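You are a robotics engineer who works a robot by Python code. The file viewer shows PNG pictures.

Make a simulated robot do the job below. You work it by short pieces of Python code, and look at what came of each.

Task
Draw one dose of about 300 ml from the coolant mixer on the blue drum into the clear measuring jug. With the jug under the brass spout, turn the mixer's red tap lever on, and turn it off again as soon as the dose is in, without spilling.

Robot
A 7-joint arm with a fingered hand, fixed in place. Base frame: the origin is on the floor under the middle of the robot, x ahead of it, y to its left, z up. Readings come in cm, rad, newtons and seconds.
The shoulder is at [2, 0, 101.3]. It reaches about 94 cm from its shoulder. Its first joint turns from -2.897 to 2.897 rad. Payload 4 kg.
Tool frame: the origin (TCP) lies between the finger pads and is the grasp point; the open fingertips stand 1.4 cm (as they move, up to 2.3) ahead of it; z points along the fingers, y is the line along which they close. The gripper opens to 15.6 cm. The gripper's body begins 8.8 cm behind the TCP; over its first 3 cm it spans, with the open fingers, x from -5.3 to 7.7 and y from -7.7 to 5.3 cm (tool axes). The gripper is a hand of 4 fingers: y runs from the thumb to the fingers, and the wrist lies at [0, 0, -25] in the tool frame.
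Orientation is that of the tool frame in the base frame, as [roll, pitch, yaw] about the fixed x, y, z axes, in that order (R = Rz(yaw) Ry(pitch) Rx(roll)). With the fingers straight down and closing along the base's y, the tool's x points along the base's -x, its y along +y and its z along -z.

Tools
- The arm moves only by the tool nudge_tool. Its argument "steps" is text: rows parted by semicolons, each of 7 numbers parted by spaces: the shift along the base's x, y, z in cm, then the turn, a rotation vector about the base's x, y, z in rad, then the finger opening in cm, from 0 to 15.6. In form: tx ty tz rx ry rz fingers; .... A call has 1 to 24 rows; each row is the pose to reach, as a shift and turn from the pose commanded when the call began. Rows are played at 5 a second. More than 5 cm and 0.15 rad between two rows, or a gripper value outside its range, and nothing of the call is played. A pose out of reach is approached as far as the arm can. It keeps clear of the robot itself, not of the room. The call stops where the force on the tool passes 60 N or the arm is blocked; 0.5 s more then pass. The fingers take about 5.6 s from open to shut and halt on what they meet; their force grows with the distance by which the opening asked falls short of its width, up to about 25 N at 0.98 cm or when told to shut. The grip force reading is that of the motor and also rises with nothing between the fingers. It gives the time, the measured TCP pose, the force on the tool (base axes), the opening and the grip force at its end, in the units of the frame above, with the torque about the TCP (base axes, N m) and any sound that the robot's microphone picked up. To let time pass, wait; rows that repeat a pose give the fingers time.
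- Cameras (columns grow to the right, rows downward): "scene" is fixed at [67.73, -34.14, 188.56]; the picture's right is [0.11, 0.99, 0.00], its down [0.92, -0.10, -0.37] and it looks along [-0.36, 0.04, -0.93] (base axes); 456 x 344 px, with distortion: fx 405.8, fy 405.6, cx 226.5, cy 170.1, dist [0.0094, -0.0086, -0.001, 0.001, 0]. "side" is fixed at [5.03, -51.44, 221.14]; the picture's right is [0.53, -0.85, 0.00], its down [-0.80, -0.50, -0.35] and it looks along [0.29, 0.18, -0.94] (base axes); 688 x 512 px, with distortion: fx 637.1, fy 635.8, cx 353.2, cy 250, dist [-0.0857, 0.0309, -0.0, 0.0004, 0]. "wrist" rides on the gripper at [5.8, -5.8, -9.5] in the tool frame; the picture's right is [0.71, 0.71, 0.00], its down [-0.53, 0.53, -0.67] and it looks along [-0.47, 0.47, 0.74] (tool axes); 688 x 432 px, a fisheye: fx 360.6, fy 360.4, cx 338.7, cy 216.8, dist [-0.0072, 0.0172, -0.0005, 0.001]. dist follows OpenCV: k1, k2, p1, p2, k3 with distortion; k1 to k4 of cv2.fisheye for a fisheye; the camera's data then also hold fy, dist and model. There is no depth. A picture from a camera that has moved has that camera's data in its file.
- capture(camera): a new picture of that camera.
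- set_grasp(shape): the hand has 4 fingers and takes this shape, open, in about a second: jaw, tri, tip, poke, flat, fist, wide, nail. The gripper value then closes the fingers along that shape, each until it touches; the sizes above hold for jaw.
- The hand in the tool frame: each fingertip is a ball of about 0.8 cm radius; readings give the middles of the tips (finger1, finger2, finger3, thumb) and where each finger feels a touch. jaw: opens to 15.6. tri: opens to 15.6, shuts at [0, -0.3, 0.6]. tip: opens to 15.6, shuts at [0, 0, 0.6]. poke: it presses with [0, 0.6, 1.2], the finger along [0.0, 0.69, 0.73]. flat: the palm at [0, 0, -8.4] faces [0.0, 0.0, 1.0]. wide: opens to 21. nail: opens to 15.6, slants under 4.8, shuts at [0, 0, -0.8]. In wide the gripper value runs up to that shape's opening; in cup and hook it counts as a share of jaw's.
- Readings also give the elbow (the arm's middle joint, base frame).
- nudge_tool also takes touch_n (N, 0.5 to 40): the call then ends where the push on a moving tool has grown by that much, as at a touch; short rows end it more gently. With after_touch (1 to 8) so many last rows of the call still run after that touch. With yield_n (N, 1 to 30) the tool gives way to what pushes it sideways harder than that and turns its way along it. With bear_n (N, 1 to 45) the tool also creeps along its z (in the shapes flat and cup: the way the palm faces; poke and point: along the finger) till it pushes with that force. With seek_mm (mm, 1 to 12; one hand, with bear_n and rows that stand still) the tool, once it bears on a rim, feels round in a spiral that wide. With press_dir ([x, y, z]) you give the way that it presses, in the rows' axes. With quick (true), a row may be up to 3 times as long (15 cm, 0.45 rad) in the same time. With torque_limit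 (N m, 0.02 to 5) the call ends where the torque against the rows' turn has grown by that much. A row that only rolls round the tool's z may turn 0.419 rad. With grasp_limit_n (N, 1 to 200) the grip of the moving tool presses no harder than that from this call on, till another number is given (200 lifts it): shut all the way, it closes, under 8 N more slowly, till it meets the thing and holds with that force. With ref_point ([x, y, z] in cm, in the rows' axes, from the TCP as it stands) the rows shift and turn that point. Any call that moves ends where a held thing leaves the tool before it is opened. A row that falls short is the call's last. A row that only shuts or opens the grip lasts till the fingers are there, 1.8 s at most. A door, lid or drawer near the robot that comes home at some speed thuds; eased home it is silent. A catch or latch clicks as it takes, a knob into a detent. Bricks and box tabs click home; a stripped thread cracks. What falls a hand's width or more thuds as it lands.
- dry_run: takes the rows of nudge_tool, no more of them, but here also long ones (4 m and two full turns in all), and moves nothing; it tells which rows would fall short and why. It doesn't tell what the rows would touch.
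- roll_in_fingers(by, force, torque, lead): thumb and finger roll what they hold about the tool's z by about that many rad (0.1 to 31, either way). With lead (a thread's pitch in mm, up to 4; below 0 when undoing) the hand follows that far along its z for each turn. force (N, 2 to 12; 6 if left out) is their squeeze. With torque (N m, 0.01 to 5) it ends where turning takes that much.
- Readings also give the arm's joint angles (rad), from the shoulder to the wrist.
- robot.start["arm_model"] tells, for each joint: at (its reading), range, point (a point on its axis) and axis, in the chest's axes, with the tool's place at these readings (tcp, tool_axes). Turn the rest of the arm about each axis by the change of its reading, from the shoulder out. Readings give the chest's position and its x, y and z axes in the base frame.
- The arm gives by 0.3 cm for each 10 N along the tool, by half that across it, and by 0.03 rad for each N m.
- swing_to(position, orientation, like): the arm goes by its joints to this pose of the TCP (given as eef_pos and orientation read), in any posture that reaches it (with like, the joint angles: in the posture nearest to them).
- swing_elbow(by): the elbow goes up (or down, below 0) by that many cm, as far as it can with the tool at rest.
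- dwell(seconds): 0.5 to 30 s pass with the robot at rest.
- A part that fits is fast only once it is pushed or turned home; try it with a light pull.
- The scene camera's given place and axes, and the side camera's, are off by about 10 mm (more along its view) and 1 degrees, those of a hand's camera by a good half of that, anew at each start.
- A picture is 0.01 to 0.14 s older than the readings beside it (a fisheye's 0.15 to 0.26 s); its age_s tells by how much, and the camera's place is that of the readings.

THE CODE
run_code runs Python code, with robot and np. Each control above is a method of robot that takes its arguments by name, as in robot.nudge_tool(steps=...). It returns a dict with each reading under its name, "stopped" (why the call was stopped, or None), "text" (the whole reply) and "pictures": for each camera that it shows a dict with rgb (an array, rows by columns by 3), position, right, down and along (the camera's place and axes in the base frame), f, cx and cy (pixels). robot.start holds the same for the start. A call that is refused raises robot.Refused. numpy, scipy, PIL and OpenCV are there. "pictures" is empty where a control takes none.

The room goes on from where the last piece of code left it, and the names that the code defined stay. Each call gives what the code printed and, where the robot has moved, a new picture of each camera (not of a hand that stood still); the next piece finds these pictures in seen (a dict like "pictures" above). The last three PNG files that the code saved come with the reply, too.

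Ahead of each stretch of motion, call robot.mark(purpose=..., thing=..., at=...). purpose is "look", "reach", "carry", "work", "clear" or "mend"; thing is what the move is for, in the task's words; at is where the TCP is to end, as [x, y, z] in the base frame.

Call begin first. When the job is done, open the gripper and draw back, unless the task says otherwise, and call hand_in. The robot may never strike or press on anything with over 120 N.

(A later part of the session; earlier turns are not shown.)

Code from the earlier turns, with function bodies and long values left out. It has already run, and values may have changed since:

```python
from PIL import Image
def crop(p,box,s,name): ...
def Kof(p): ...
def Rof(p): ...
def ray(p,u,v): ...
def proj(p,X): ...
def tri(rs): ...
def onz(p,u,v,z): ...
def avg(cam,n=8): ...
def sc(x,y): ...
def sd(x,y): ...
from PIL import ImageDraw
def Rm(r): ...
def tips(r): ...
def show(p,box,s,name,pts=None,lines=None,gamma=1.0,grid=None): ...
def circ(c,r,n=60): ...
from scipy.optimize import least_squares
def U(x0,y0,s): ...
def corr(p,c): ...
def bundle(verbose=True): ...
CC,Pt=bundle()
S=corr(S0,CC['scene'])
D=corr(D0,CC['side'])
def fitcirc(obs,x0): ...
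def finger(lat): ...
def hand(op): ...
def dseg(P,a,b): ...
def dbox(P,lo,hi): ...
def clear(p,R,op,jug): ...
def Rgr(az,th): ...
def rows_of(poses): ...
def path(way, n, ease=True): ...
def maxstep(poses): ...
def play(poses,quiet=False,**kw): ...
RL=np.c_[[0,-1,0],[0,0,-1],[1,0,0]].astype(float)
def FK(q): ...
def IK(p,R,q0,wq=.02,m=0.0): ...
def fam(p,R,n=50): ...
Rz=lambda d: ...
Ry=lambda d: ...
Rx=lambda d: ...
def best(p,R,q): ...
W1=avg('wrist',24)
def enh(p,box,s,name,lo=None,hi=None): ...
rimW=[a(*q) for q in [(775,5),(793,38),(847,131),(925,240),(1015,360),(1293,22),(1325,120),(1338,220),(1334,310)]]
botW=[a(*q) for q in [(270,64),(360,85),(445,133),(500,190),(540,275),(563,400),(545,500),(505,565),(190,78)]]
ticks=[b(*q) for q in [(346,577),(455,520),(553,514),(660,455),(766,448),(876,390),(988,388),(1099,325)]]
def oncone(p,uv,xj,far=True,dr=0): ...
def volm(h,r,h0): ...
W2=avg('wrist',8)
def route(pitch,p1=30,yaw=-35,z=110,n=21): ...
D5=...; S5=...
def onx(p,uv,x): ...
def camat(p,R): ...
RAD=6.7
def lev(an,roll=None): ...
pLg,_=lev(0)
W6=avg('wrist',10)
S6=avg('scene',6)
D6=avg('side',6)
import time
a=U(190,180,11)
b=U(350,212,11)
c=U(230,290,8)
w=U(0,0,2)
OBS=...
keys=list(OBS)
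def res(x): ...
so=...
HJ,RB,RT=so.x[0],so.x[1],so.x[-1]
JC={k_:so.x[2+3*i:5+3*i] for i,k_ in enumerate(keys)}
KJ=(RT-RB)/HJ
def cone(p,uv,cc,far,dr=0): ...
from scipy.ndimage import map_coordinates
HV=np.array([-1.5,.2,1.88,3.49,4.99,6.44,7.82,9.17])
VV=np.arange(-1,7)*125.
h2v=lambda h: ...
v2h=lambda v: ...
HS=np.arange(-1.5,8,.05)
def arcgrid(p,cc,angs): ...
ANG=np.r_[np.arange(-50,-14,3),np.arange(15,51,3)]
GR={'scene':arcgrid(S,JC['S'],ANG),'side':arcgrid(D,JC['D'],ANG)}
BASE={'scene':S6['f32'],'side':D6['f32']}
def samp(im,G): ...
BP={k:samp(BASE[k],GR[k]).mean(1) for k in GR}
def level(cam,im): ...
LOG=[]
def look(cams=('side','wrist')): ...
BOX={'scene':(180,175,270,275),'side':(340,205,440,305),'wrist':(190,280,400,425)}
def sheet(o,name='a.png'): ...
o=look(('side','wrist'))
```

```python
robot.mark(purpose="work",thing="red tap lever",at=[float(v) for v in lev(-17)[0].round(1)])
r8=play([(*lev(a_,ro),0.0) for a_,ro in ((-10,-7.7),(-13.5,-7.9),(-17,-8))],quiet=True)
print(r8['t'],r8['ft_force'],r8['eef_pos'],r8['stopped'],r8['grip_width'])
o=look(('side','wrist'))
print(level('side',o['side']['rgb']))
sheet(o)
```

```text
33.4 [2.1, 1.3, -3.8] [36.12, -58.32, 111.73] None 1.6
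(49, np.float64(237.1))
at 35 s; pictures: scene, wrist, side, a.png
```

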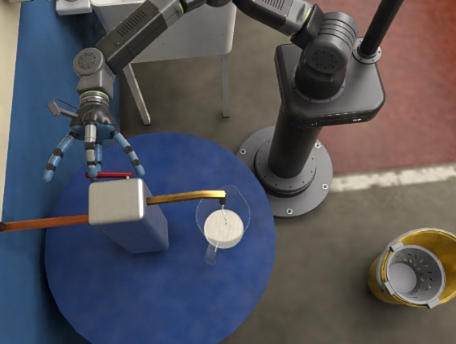

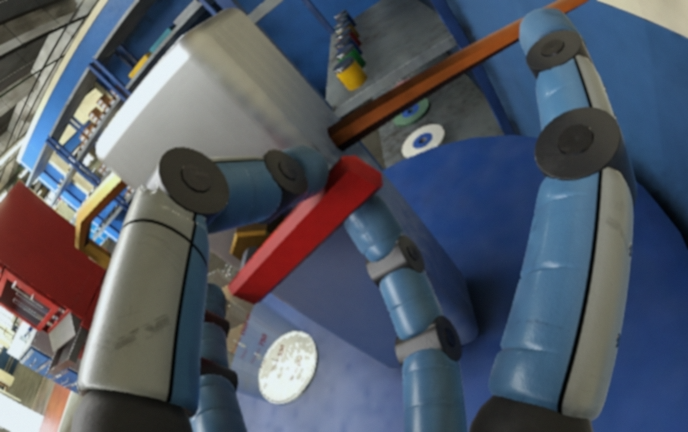

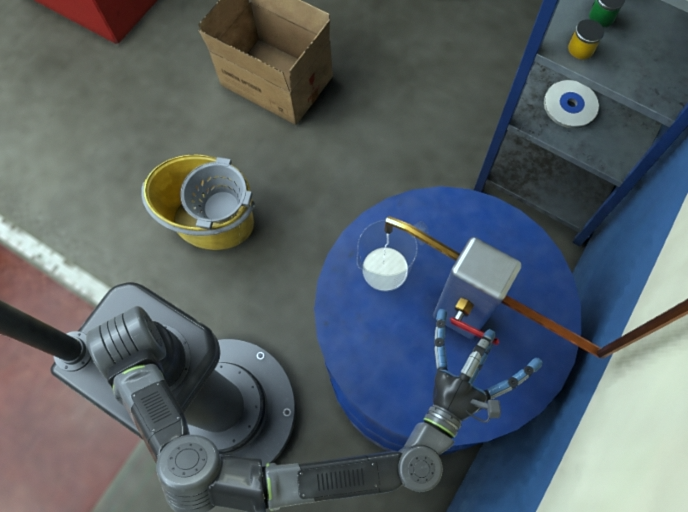

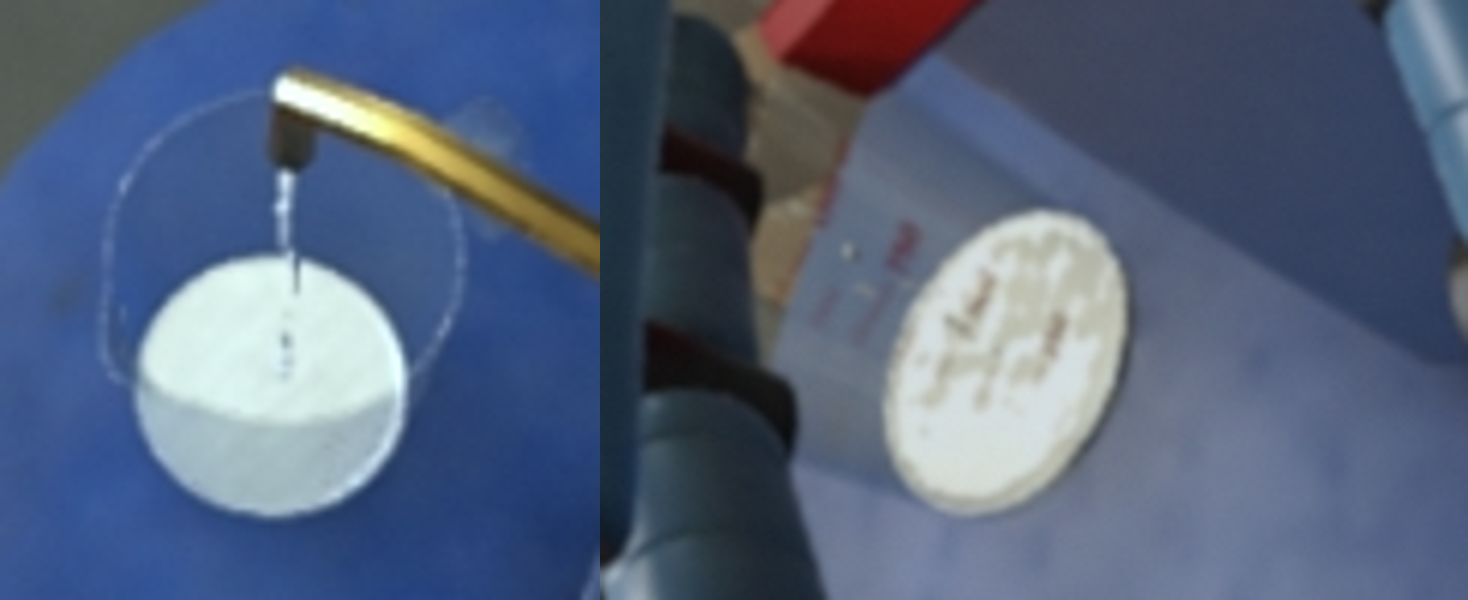

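```python
def shut():
    robot.mark(purpose="work",thing="red tap lever",at=[float(v) for v in lev(0)[0].round(1)])
    return play([(*lev(a_,ro),0.0) for a_,ro in ((-10,-7),(-3.5,-3),(0,0),(1.5,0.5))])
o=look(('side',)); v=level('side',o['side']['rgb'])[0]
print('before',level('side',seen['side']['rgb']),level('scene',seen['scene']['rgb']),'now',v)
if v>265: r9=shut()
else:
    o.update(look(('wrist',))); sheet(o)
```

```text
before (53, np.float64(238.5)) (65, np.float64(225.0)) now 91
at 39 s; pictures: a.png
```

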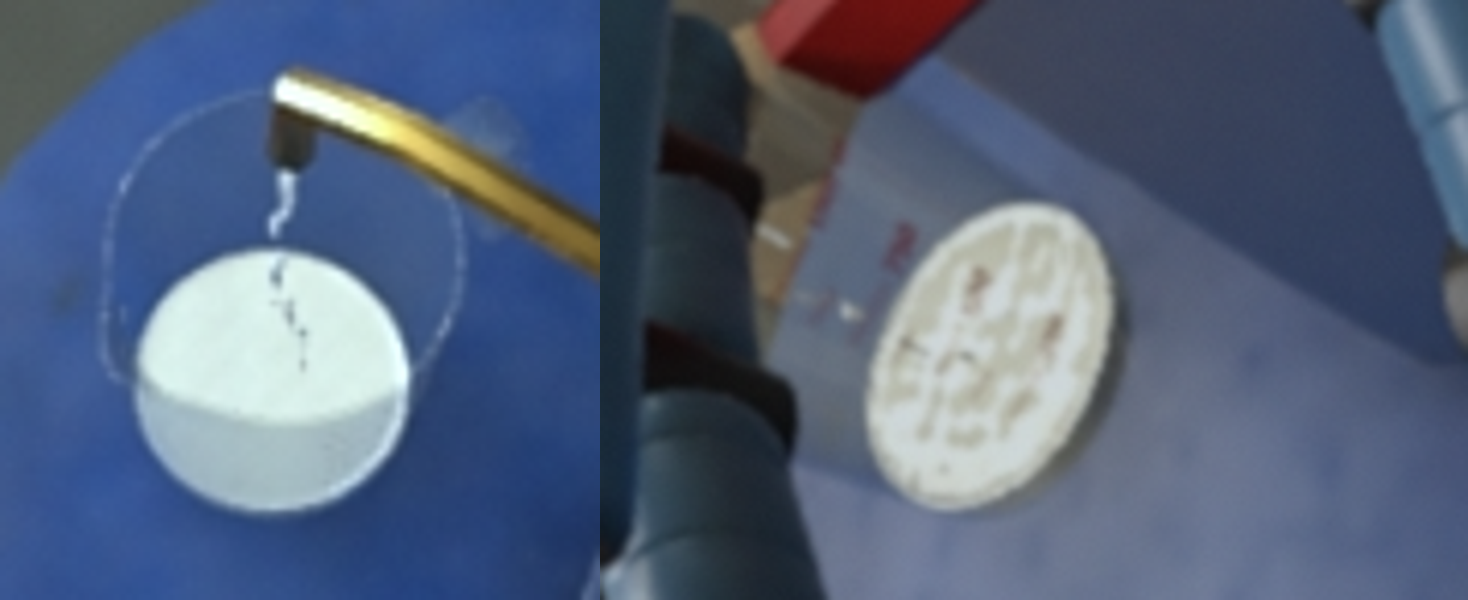

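```python
vs=[];ws=[]
for i in range(8):
    o=look(('side','wrist')); v=level('side',o['side']['rgb'])[0]; vs.append(v); ws.append(o['wrist'])
    if v>=165: break
print(vs)
if v>255: r9=shut()
cc=JC['W6']
def wsheet(p,name,vols=(125,250,375)):
    q=corr(p,CC['wrist']); box=(225,310,335,420); s=7
    im=Image.fromarray(p['rgb']).crop(box).resize((770,770),Image.BICUBIC); im2=im.copy(); d=ImageDraw.Draw(im2)
    for V in vols:
        h=v2h(V); uv=(proj(q,circ(cc+[0,0,h],RB+KJ*h))-box[:2]+.5)*s-.5; d.line([tuple(x) for x in uv],fill=(0,200,0))
    out=Image.new('RGB',(1540,770));out.paste(im,(0,0));out.paste(im2,(770,0));out.save(name,compress_level=1)
wsheet(ws[0],'a.png');wsheet(ws[-1],'b.png')
```

```text
[125, 132, 144, 157, 166]
at 49 s; pictures: a.png, b.png
```

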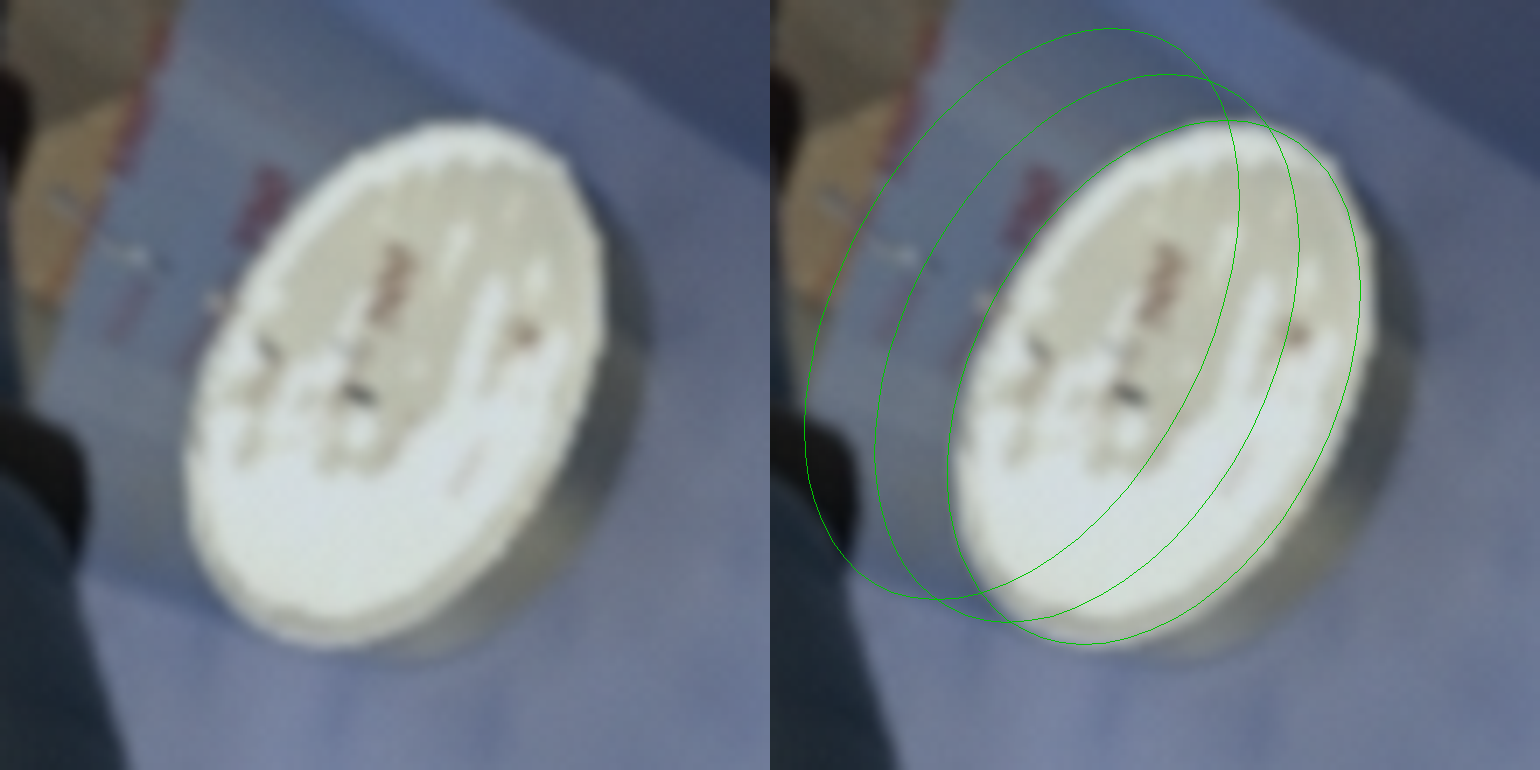

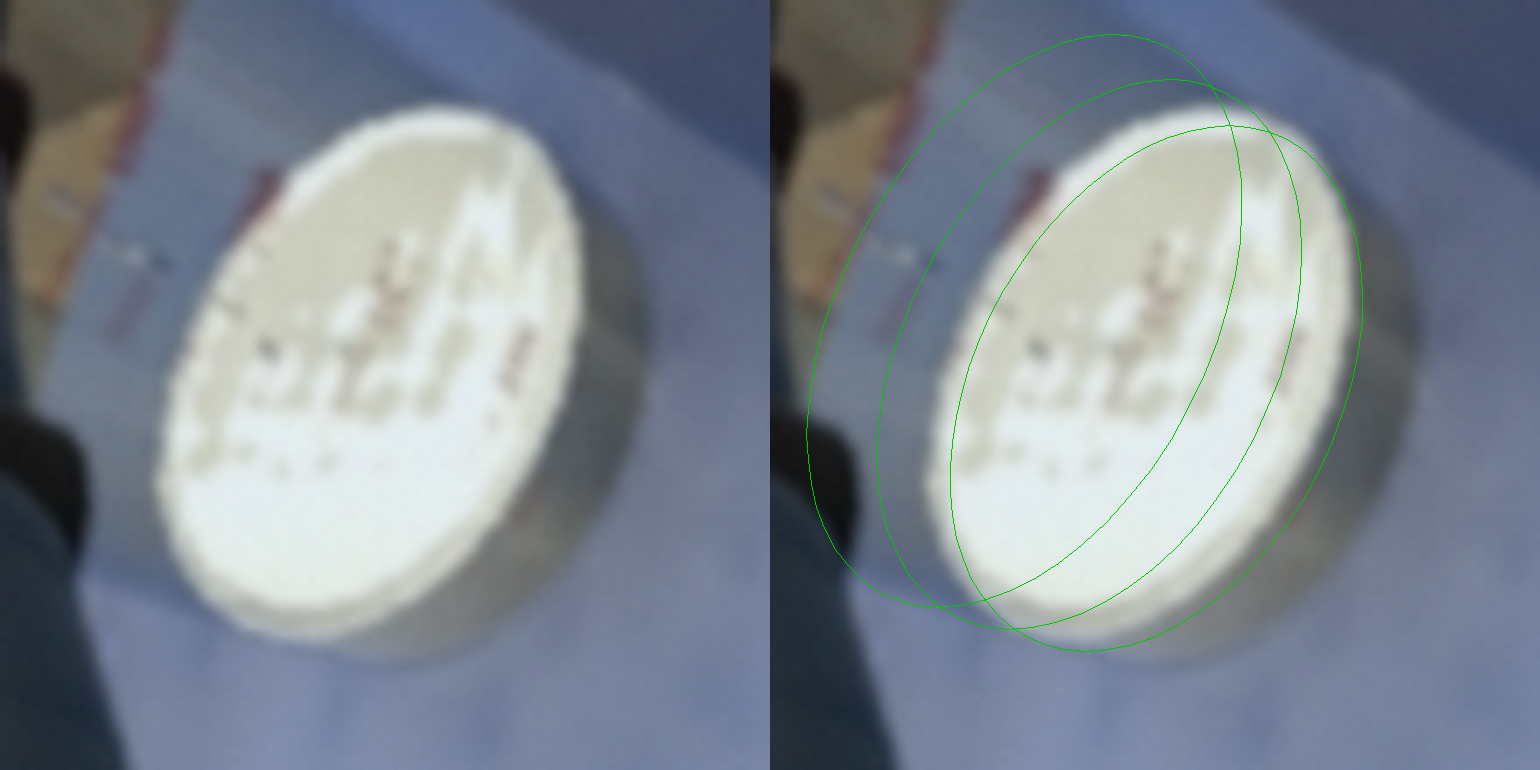

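```python
vs=[];t0=time.time()
try:
    for i in range(40):
        o=look(('side',)); v=level('side',o['side']['rgb'])[0]; vs.append(v)
        if v>=289: break
finally:
    r9=shut()
print(vs)
o=look(('side','scene','wrist')); print(level('side',o['side']['rgb']),level('scene',o['scene']['rgb']))
sheet({k:o[k] for k in ('side','wrist')})
```

```text
t: 65.1
eef_pos: [36.1, -58.77, 109.83]
orientation: [-1.57, 0.008, -1.572]
ft_force: [2.3, -3.4, 2.6]
ft_torque: [-0.06, -0.03, -0.04]
grip_width: 1.56
grip_force: 14.1
shape: tip
fingertips: [[9.05, -0.03, 0.56], [-0.17, 1.2, 0.49], [-9.18, 0.02, 0.4], [-0.03, -1.59, 0.6]]
touch: [-, [-0.3, 0.68, 0.47], -, [0.05, -1.11, 0.62]]
joint angles: [-1.084, -1.15, -1.888, 1.271, 0.623, 0.902, 1.384]
elbow: [-8.83, -28.25, 113.58]
joints allow a turn about the tool's z of: [1.571, -4.712]
chest position: [0.04, 0.04, 101.28]
chest axes: [[1.0, 0.0, 0.0], [0.0, 1.0, 0.0001], [0.0, -0.0001, 1.0]]
[201, 204, 210, 220, 222, 226, 232, 241, 241, 248, 248, 260, 261, 274, 275, 278, 286, 287, 298]
(305, np.float64(247.3)) (320, np.float64(235.7))
at 65 s; pictures: scene, wrist, side, a.png
```

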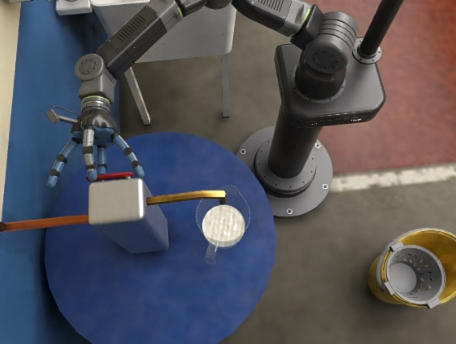

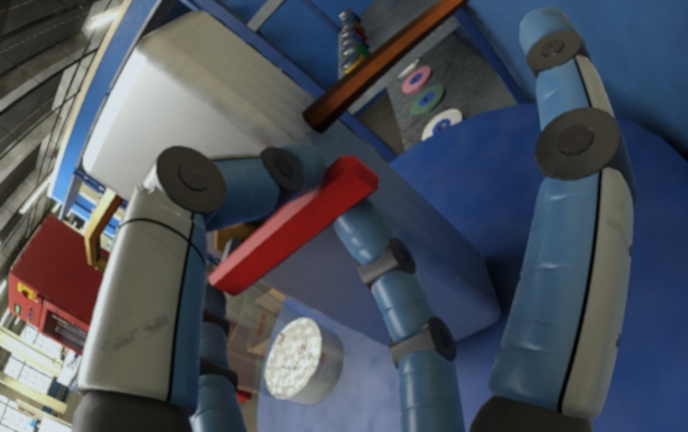

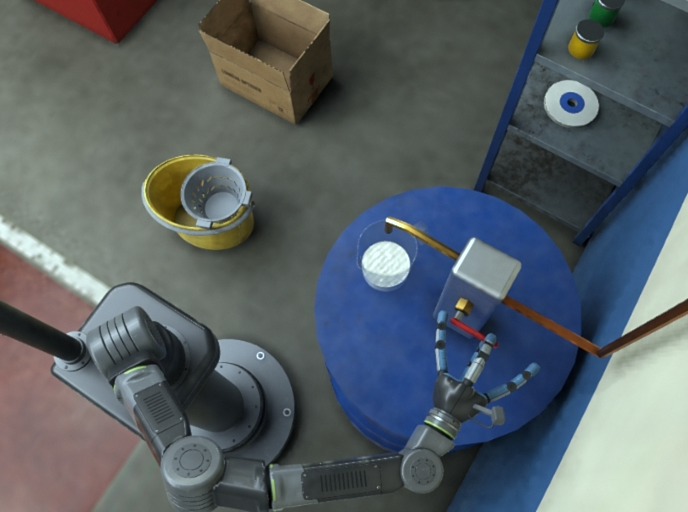

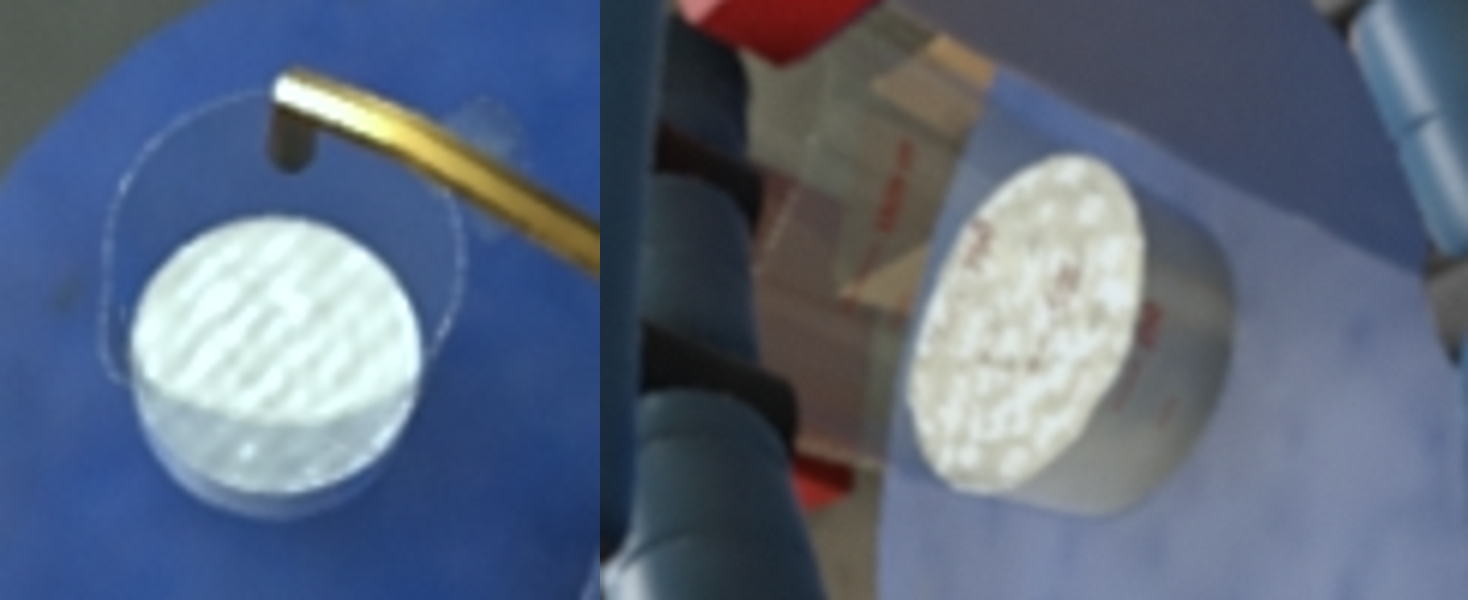

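```python
W9=avg('wrist',10);D9=avg('side',4);S9=avg('scene',4)
print(level('side',D9['f32']),level('scene',S9['f32']))
enh(W9,(230,290,360,420),8,'a.png',50,240)
def redmask(p):
    a=p['f32']; m=((a[...,0]>1.6*a[...,1])&(a[...,0]>70)).astype(np.uint8); m[:,:205]=0;m[300:]=0;m[:140]=0;m[:,400:]=0; return m
for nm,p in (('before',W6),('after',W9)):
    m=redmask(p); q=corr(p,CC['wrist']); E=np.array([onx(q,(u,np.where(m[:,u])[0].max()+.5),36.25) for u in range(245,365)])
    k_=np.polyfit(E[:,1],E[:,2],1); print(nm,np.degrees(np.arctan(-k_[0])),np.polyval(k_,[-52,-60]))
im=np.hstack([W6['rgb'][90:310,190:410],W9['rgb'][90:310,190:410],np.clip(128+2*(W9['f32']-W6['f32']),0,255).astype(np.uint8)[90:310,190:410]])
Image.fromarray(im).resize((1650,550),Image.BICUBIC).save('b.png')
```

```text
wrist noise 3.0328276450093994 None
side noise 0.6317963342100357 None
scene noise 0.6036819739683237 None
(305, np.float64(247.4)) (321, np.float64(235.7))
before 0.5973145422711768 [109.34 109.42]
after 0.8369428855909063 [109.27 109.39]
at 65 s; pictures: a.png, b.png
```

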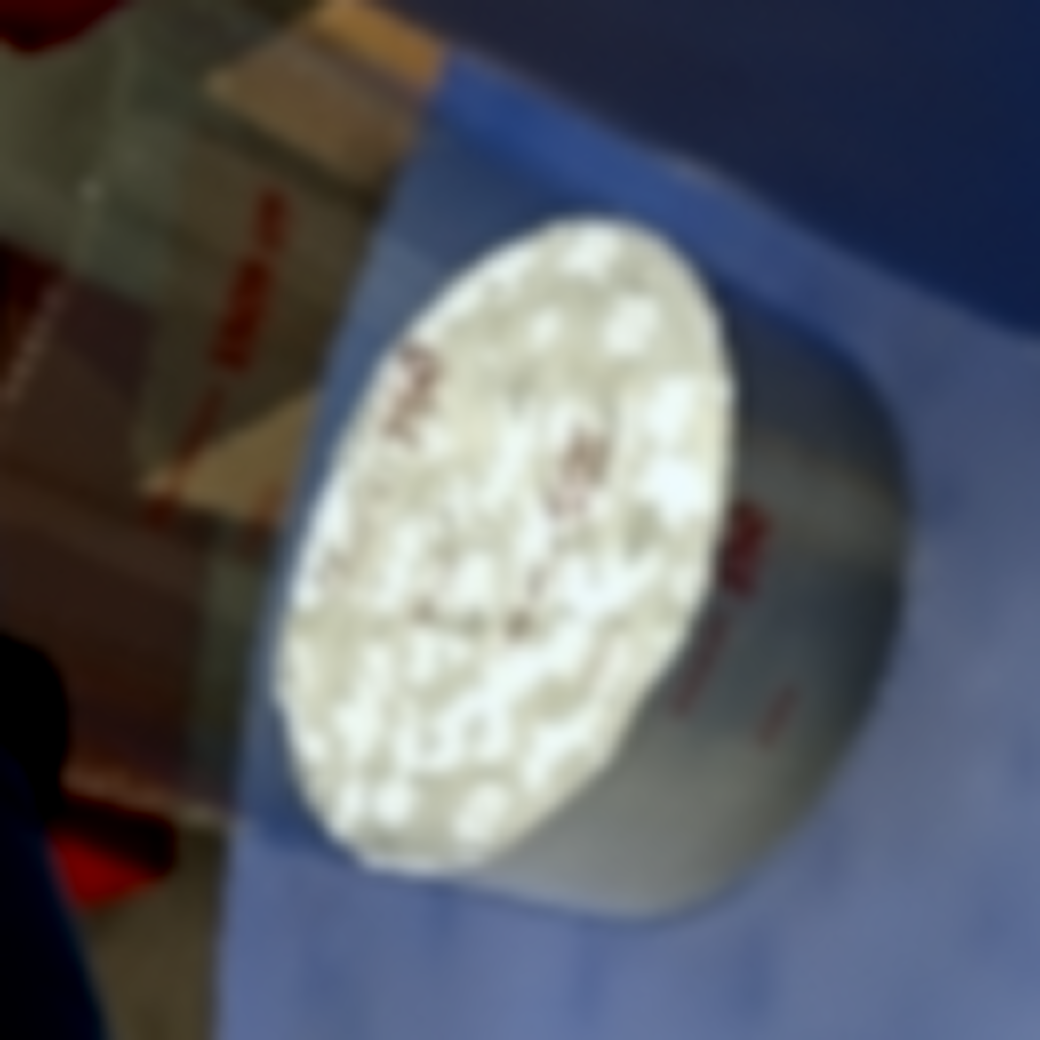

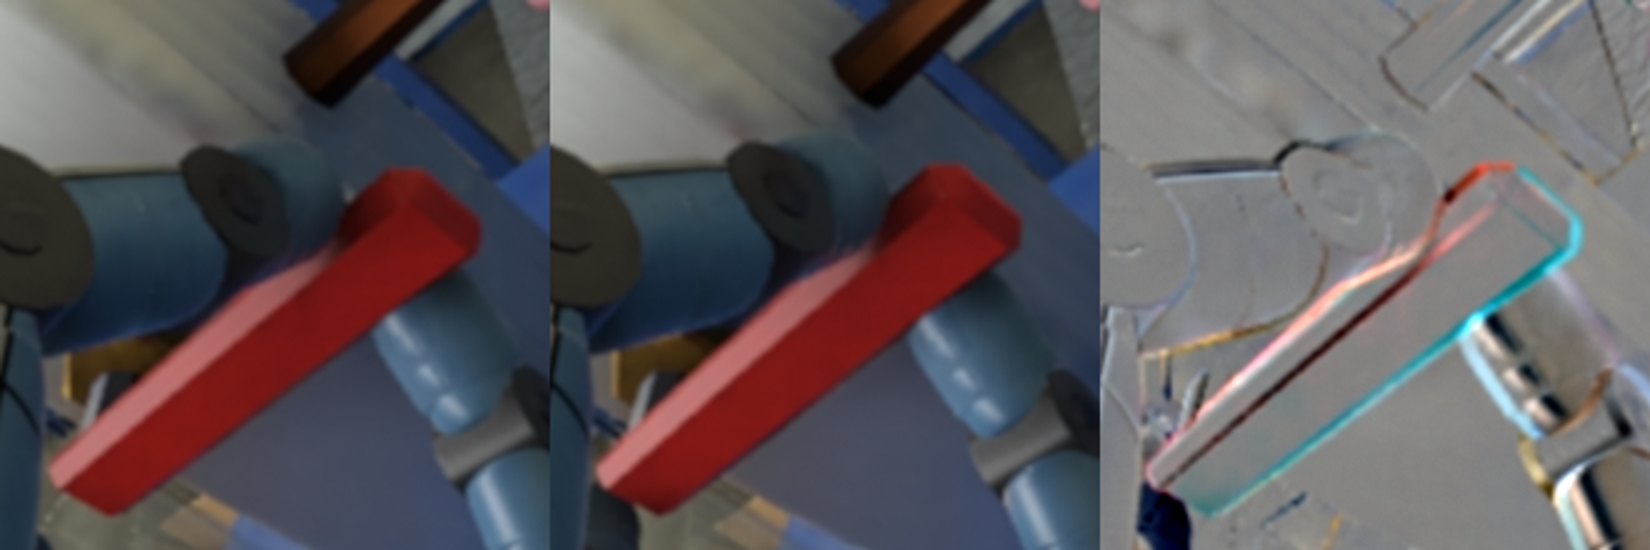

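```python
pH,RH=lev(3.0,0.5)
robot.mark(purpose="work",thing="red tap lever",at=[float(v) for v in pH.round(1)])
r10=play([(*lev(2.3,.5),0.0),(pH,RH,0.0)],quiet=True); print(r10['ft_force'],r10['eef_pos'],r10['stopped'])
pB=np.array([25.5,-56.0,110.0]); RBk=Rz(-14)@RL
robot.mark(purpose="clear",thing="red tap lever",at=[float(v) for v in pB])
PP=[(pH,RH,6.0)]+[(p,R,6.0+9.6*(i+1)/9) for i,(p,R,g) in enumerate(path([(pB,RBk,15.6)],9))]+[(pB,RBk,15.6)]
t=robot.dry_run(steps=rows_of(PP))['text'];print(t)
if t.startswith('every'): r11=play(PP)
W11=avg('wrist',8);D11=avg('side',4);S11=avg('scene',4)
print(level('side',D11['f32']),level('scene',S11['f32']))
enh(W11,(225,265,365,405),7,'a.png',40,240)
im=np.hstack([D5['rgb'][200:370,335:525],D11['rgb'][200:370,335:525],np.clip(128+3*(D11['f32']-D5['f32']),0,255).astype(np.uint8)[200:370,335:525]])
Image.fromarray(im).resize((1710,510),Image.BICUBIC).save('b.png')
im=np.hstack([S5['rgb'][160:300,80:280],S11['rgb'][160:300,80:280],np.clip(128+3*(S11['f32']-S5['f32']),0,255).astype(np.uint8)[160:300,80:280]])
Image.fromarray(im).resize((1800,420),Image.BICUBIC).save('c.png')
```

```text
[0.1, -1.5, 4.8] [36.13, -58.77, 109.78] None
every row is in reach
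fingertips at the last pose, as now bent (base frame): [[23.8, -64.9, 109.9], [26.0, -56.0, 108.7], [28.1, -47.2, 109.9], [26.1, -56.2, 111.5]]
t: 71.0
eef_pos: [25.47, -56.12, 109.92]
orientation: [-1.57, 0.001, -1.814]
ft_force: [-0.1, -0.1, 0.7]
ft_torque: [0.02, -0.04, -0.01]
grip_width: 15.45
grip_force: 0.1
shape: tip
fingertips: [[11.02, -0.01, -0.69], [-0.1, 8.62, 0.54], [-11.49, 0.04, -1.16], [-0.02, -8.59, 0.69]]
joint angles: [-0.635, -1.089, -1.73, 1.719, 0.733, 0.661, 1.232]
elbow: [-19.25, -20.18, 115.84]
joints allow a turn about the tool's z of: [1.92, -4.712]
chest position: [0.04, 0.05, 101.28]
chest axes: [[1.0, 0.0, 0.0], [0.0, 1.0, 0.0], [0.0, 0.0, 1.0]]
wrist noise 3.168610705713427 None
side noise 0.6326597852220275 None
scene noise 0.6028586416059231 None
(280, np.float64(167.7)) (284, np.float64(141.8))
at 71 s; pictures: scene, wrist, side, a.png, b.png, c.png
```

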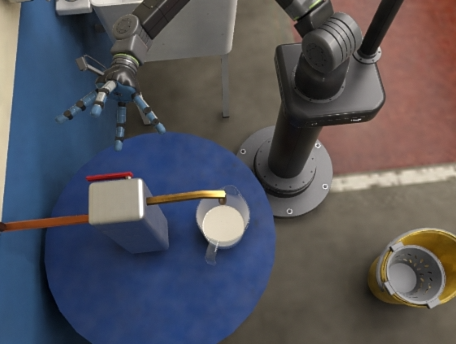

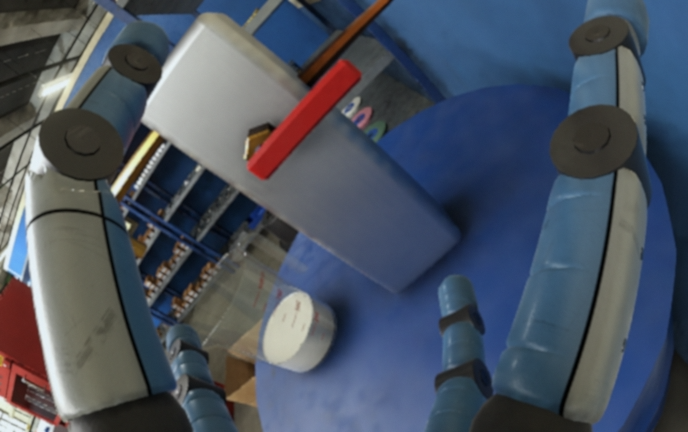

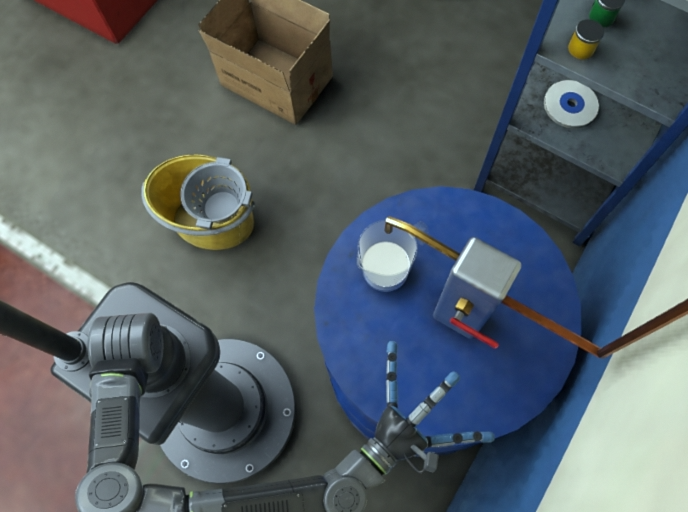

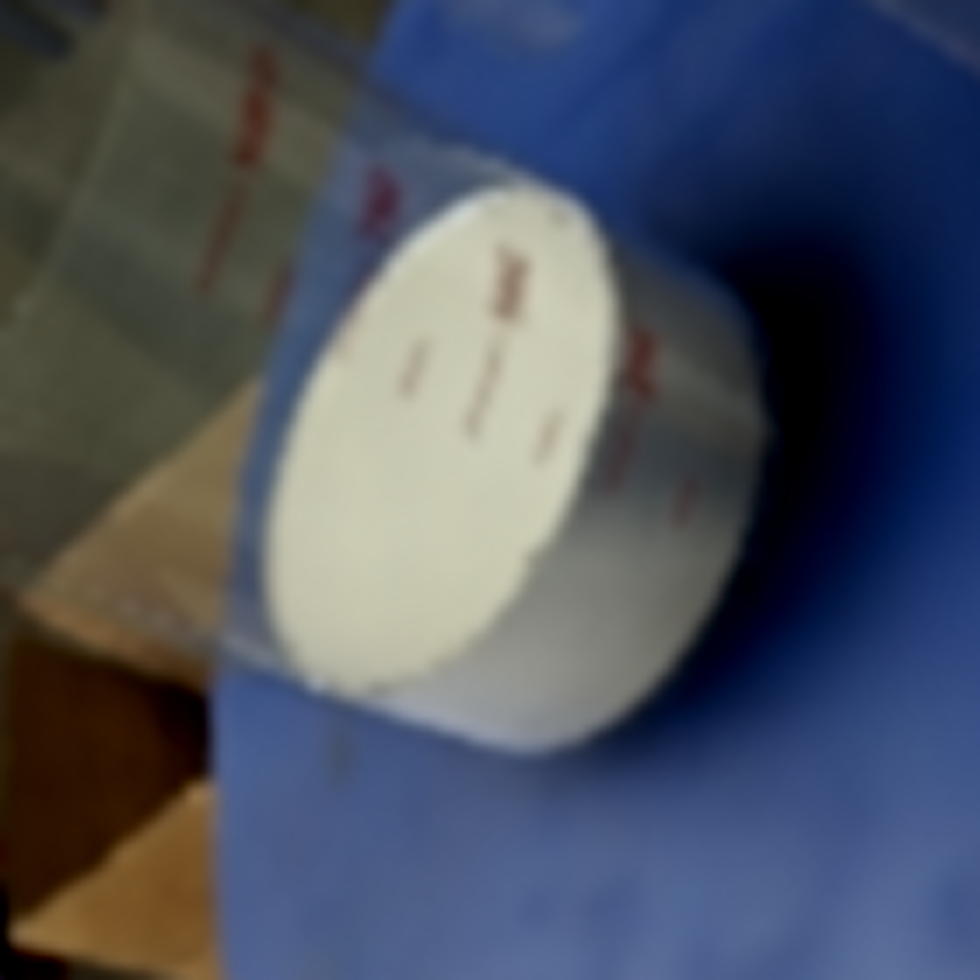

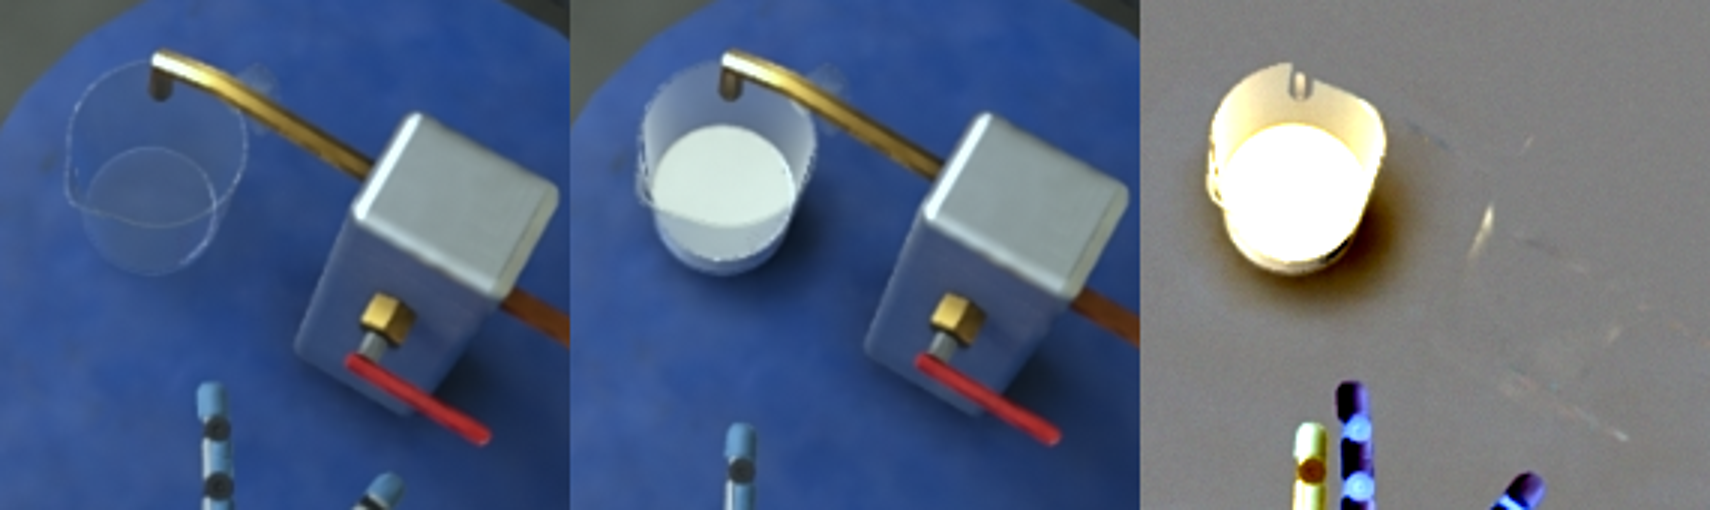

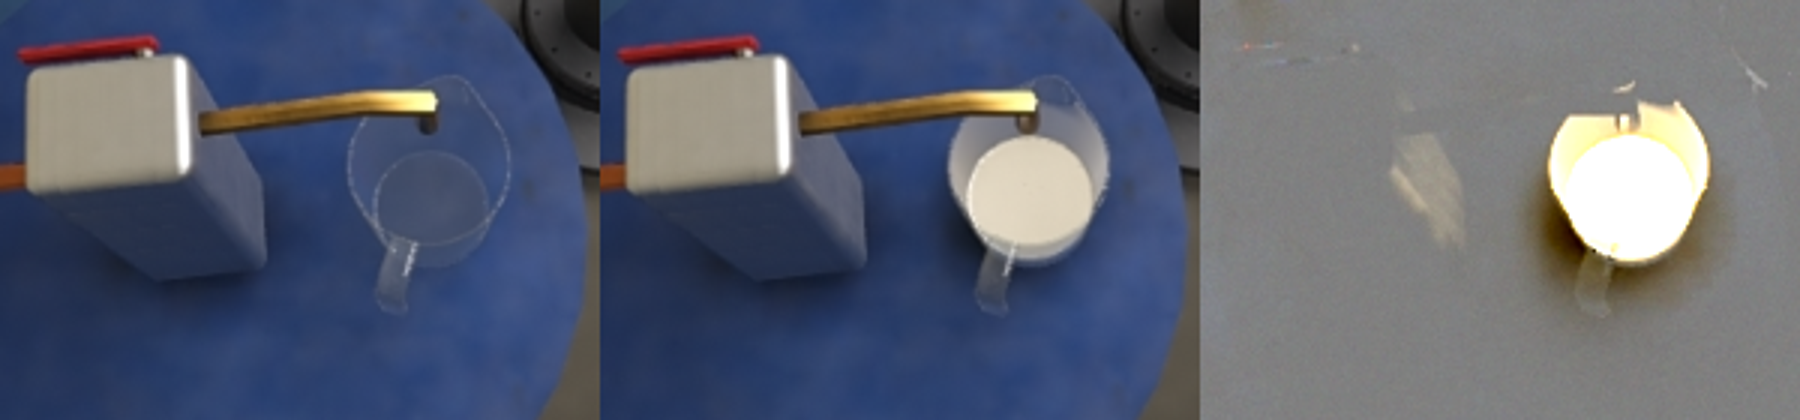

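Request:
hand_in()

```text
Handed in.
```

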